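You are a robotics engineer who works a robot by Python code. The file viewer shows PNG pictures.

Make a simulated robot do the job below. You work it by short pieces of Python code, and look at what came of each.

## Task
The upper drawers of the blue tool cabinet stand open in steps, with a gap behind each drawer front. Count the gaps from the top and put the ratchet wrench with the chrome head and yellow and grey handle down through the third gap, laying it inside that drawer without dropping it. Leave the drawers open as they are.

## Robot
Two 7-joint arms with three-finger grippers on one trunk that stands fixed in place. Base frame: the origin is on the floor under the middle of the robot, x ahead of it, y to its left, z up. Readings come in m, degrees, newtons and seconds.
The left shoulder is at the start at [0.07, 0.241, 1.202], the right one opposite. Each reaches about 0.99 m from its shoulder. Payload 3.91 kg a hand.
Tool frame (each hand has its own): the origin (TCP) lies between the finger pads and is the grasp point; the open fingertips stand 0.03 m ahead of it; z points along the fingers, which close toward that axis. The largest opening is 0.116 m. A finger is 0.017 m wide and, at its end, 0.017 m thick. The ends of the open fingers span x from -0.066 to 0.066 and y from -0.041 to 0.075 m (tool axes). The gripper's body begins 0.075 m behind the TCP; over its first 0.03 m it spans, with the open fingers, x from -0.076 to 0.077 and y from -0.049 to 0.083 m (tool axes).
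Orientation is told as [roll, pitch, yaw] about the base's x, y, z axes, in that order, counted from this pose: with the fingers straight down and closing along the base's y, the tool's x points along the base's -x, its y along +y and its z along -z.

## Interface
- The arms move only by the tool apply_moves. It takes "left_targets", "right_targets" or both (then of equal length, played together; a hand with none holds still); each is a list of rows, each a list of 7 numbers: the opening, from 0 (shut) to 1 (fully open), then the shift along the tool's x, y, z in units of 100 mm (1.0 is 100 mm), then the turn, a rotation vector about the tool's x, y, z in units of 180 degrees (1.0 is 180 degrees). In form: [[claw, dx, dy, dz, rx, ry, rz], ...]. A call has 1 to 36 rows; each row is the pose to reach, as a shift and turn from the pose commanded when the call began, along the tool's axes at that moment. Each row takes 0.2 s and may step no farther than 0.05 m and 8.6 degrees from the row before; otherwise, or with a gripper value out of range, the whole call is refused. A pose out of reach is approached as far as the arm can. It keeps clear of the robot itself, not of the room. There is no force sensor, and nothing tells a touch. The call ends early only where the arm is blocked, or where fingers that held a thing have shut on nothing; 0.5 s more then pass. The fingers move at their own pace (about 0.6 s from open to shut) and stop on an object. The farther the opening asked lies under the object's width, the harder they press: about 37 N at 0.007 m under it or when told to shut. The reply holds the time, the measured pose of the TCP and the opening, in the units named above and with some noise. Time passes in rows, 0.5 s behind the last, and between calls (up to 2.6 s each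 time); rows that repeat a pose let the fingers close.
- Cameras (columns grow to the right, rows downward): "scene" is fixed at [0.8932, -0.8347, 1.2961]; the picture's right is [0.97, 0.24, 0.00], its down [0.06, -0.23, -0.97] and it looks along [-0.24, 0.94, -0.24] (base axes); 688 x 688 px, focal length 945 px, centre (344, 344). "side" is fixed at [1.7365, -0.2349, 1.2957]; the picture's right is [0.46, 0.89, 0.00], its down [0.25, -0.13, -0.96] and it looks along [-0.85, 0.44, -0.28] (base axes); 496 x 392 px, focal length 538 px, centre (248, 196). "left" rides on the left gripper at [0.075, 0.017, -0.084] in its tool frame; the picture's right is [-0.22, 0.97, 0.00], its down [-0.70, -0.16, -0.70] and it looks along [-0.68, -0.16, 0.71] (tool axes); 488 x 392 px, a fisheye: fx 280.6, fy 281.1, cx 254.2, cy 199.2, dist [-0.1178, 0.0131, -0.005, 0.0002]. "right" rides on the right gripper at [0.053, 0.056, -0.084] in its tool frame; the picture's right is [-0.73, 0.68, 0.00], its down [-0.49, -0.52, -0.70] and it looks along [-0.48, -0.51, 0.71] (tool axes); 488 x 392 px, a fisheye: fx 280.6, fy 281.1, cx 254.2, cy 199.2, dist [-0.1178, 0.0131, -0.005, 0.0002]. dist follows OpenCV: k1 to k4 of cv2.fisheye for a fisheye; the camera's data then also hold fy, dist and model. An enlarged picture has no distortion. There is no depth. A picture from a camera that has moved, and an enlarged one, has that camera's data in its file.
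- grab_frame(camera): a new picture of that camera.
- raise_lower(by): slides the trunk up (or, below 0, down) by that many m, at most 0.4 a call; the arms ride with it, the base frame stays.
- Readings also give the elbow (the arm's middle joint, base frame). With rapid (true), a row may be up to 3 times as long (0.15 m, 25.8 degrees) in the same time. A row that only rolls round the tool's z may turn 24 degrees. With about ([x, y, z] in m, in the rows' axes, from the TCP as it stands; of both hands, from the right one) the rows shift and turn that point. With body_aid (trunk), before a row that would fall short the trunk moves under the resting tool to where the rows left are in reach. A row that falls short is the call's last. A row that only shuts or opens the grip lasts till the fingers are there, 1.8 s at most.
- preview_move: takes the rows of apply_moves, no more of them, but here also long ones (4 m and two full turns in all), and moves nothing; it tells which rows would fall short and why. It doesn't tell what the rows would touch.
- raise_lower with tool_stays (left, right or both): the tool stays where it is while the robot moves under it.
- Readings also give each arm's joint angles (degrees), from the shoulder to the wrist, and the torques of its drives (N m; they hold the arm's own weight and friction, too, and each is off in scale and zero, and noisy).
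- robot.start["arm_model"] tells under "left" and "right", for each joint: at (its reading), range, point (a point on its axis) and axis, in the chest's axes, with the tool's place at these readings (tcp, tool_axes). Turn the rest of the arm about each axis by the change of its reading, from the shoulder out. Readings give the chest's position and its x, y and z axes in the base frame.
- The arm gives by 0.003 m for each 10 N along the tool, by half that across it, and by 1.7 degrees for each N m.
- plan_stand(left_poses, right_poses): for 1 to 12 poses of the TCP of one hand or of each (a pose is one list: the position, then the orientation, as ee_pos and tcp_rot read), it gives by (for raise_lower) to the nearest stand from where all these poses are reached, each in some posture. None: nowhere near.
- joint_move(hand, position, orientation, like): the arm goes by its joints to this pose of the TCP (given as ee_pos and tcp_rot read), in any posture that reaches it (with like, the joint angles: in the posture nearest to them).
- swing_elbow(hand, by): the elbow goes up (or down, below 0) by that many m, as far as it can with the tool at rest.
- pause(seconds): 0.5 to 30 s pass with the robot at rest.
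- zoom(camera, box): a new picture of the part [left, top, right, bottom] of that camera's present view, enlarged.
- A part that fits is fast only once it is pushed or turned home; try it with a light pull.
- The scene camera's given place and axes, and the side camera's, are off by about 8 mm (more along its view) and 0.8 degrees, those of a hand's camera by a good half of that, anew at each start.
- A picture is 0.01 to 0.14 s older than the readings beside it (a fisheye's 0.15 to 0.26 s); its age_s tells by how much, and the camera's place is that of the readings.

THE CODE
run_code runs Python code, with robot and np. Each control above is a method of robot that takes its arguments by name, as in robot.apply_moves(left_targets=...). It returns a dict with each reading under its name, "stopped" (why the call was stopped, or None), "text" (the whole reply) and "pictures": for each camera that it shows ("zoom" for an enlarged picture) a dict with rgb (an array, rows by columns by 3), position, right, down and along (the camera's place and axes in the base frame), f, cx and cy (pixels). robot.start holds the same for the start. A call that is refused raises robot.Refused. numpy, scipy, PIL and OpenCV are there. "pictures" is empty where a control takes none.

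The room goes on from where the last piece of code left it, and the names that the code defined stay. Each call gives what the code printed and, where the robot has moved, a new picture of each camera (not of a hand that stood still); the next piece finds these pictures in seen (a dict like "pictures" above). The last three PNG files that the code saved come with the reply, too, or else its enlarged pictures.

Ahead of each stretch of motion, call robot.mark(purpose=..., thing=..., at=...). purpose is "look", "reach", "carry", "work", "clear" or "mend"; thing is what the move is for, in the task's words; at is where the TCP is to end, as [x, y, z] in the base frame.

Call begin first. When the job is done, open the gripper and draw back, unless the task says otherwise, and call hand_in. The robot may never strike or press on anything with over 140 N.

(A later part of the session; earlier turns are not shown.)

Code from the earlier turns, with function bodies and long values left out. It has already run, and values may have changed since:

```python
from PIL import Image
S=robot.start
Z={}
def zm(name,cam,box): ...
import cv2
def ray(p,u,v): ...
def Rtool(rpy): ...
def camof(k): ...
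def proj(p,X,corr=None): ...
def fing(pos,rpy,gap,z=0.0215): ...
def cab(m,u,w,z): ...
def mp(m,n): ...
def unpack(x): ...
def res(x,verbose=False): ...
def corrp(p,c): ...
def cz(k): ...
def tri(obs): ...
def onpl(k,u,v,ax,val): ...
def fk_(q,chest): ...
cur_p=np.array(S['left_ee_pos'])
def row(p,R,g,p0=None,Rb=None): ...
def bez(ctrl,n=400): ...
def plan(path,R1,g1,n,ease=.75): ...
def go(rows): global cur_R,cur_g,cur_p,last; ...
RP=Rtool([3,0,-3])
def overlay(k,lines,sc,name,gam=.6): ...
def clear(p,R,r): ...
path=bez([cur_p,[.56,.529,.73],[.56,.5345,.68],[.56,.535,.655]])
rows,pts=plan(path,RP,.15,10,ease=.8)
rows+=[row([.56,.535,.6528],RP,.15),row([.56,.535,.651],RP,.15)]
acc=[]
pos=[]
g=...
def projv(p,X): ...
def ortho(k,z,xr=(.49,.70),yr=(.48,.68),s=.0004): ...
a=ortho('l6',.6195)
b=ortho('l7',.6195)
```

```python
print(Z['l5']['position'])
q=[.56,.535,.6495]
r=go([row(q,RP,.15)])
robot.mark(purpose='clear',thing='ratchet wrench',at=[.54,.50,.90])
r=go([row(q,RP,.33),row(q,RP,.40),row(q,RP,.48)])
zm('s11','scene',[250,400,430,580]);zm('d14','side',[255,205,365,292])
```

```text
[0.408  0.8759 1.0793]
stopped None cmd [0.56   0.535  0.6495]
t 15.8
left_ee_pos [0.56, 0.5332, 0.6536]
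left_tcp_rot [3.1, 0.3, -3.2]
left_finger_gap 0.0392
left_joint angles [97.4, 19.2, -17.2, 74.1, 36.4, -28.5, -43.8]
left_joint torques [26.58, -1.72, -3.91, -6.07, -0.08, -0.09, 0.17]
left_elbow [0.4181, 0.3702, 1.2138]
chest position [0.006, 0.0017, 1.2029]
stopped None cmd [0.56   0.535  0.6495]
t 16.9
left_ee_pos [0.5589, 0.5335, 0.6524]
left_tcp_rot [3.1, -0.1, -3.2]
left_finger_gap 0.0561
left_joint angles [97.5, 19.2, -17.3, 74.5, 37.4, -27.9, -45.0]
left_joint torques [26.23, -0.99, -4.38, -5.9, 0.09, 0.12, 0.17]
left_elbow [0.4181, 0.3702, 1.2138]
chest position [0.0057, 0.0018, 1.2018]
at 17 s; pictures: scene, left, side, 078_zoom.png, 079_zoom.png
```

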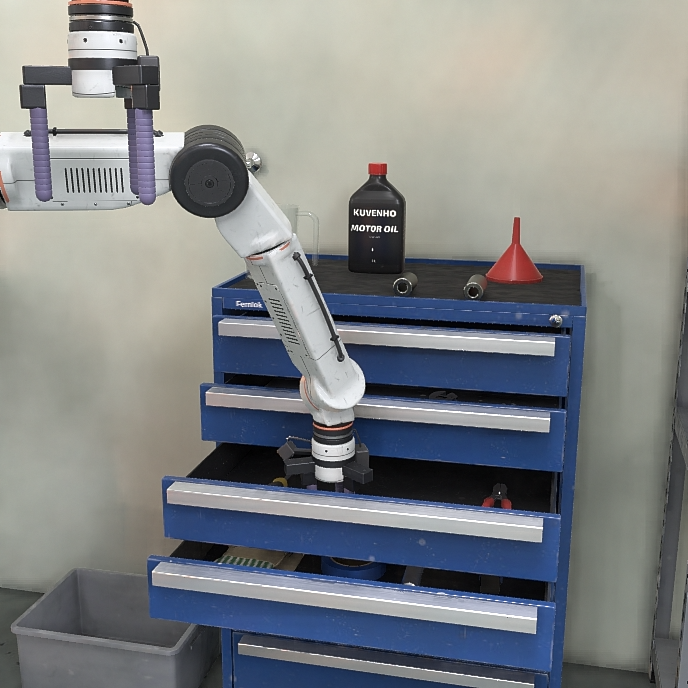

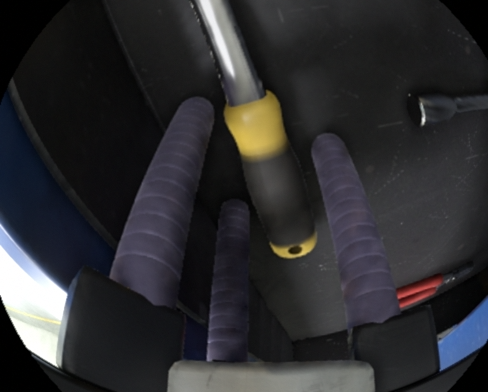

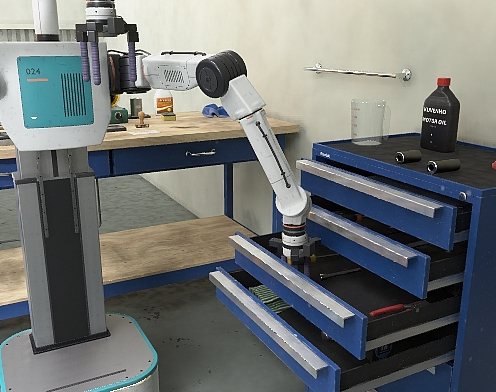

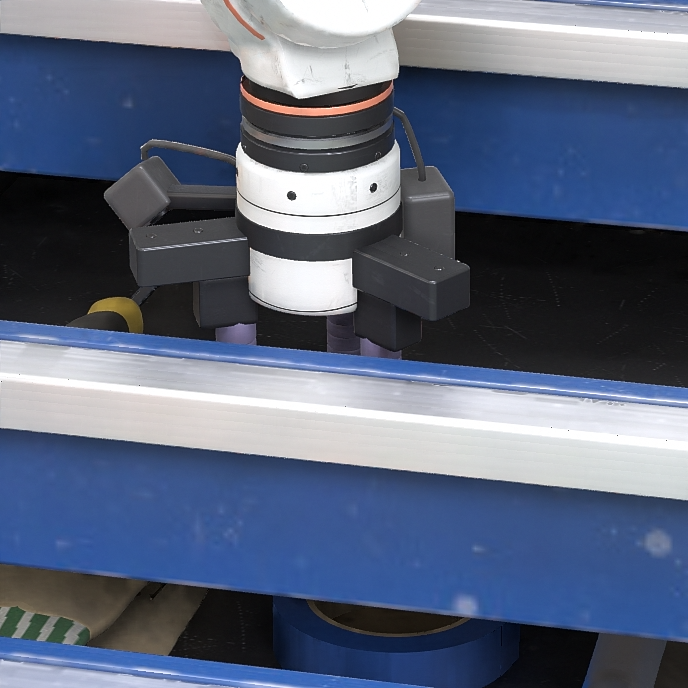

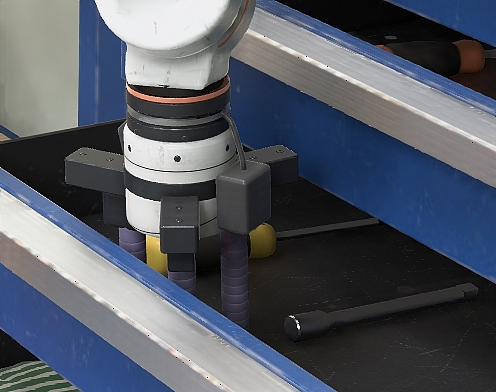

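```python
end=[.53,.50,.95]
path=np.vstack([bez([cur_p,[.56,.533,.68],[.56,.529,.69],[.56,.528,.78]],150),bez([[.56,.528,.78],[.56,.527,.87],end],150)[1:]])
rows,pts=plan(path,RP,.48,14,ease=.8)
for rw,p in zip(rows,pts): rw[0]=float(np.interp(p[2],[.78,.94],[.48,1]))
print(pts.round(4))
robot.mark(purpose='clear',thing='ratchet wrench',at=end)
r=go(rows)
for k in ['scene','side']:
    a=S['pictures'][k]['rgb'].astype(float);b=robot.grab_frame(camera=k)['pictures'][k]['rgb'].astype(float)
    Image.fromarray(np.clip(np.abs(a-b)*4,0,255).astype(np.uint8)).save('diff_'+k+'.png')
zm('l8','left',[150,0,400,200]);overlay('l8',[],1.5,'final.png',.7)
```

```text
[[0.56   0.5344 0.6569]
 [0.56   0.5332 0.6704]
 [0.56   0.5314 0.6893]
 [0.56   0.5298 0.7131]
 [0.56   0.5287 0.7408]
 [0.56   0.5281 0.7711]
 [0.5595 0.5273 0.8028]
 [0.5572 0.5249 0.8344]
 [0.5531 0.521  0.8642]
 [0.5478 0.5161 0.8909]
 [0.542  0.5108 0.9135]
 [0.5366 0.506  0.9311]
 [0.5325 0.5022 0.9433]
 [0.53   0.5    0.95  ]]
stopped None cmd [0.53 0.5  0.95]
t 20.2
left_ee_pos [0.5301, 0.4966, 0.9539]
left_tcp_rot [3.0, -0.2, -3.1]
left_finger_gap 0.1156
left_joint angles [138.7, 4.4, -31.9, 104.7, 36.4, -43.9, -38.8]
left_joint torques [22.58, -5.66, -4.67, -8.12, 0.14, 0.02, 0.22]
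left_elbow [0.3334, 0.2854, 1.4586]
chest position [0.0052, 0.0015, 1.2021]
at 20 s; pictures: scene, left, side, diff_scene.png, diff_side.png, final.png
```

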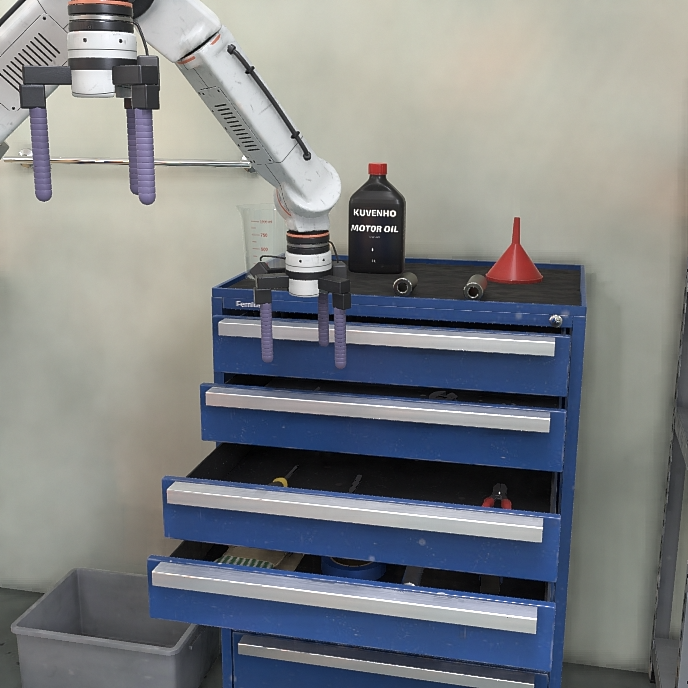

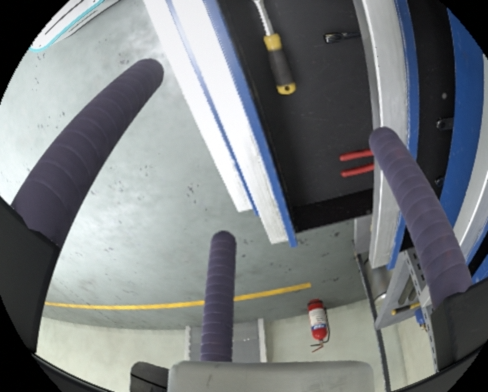

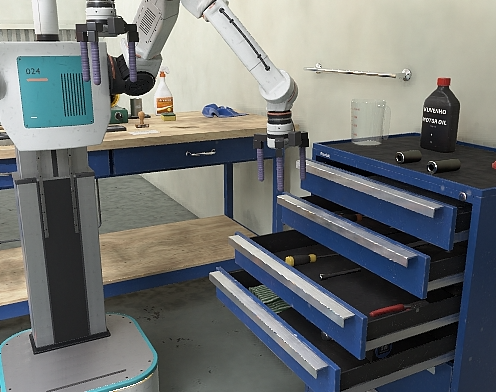

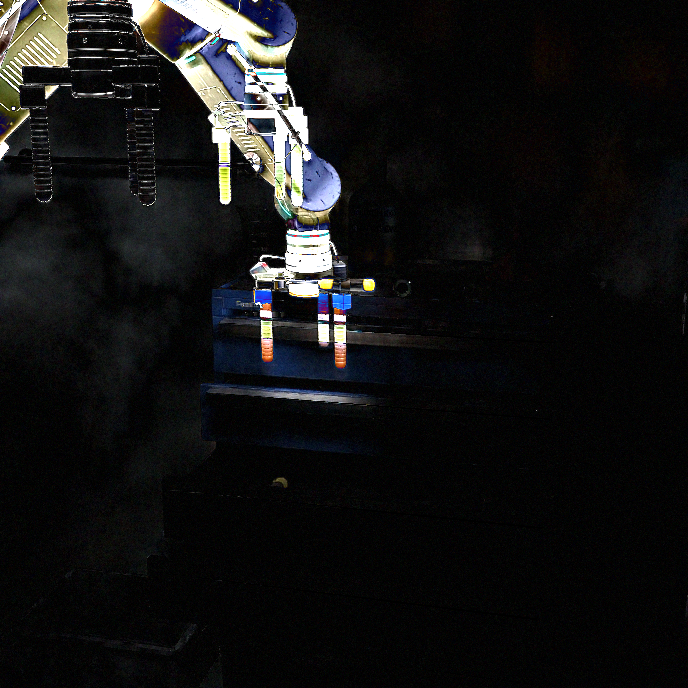

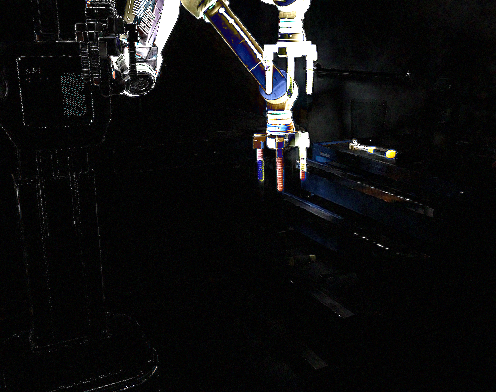

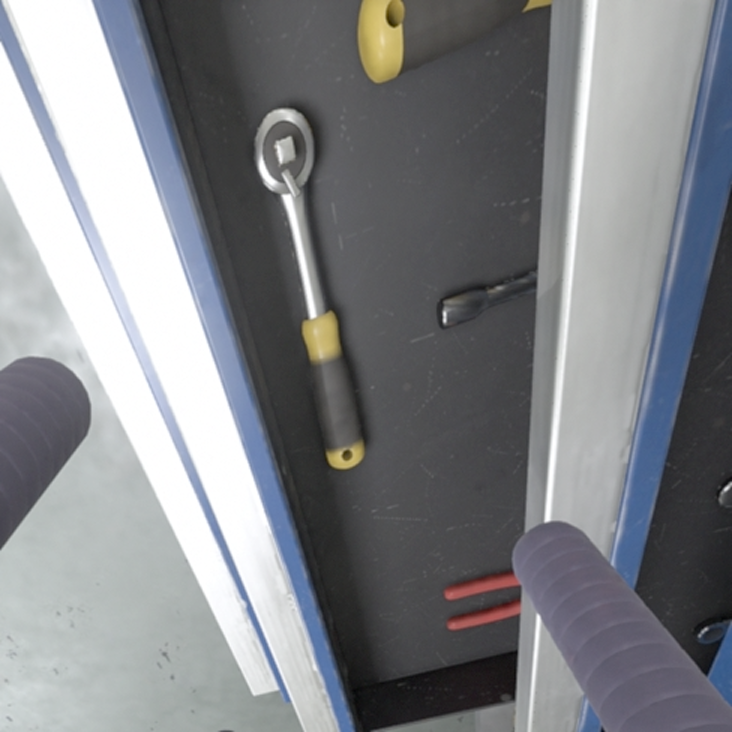

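Request:
hand_in()

```text
Handed in.
```

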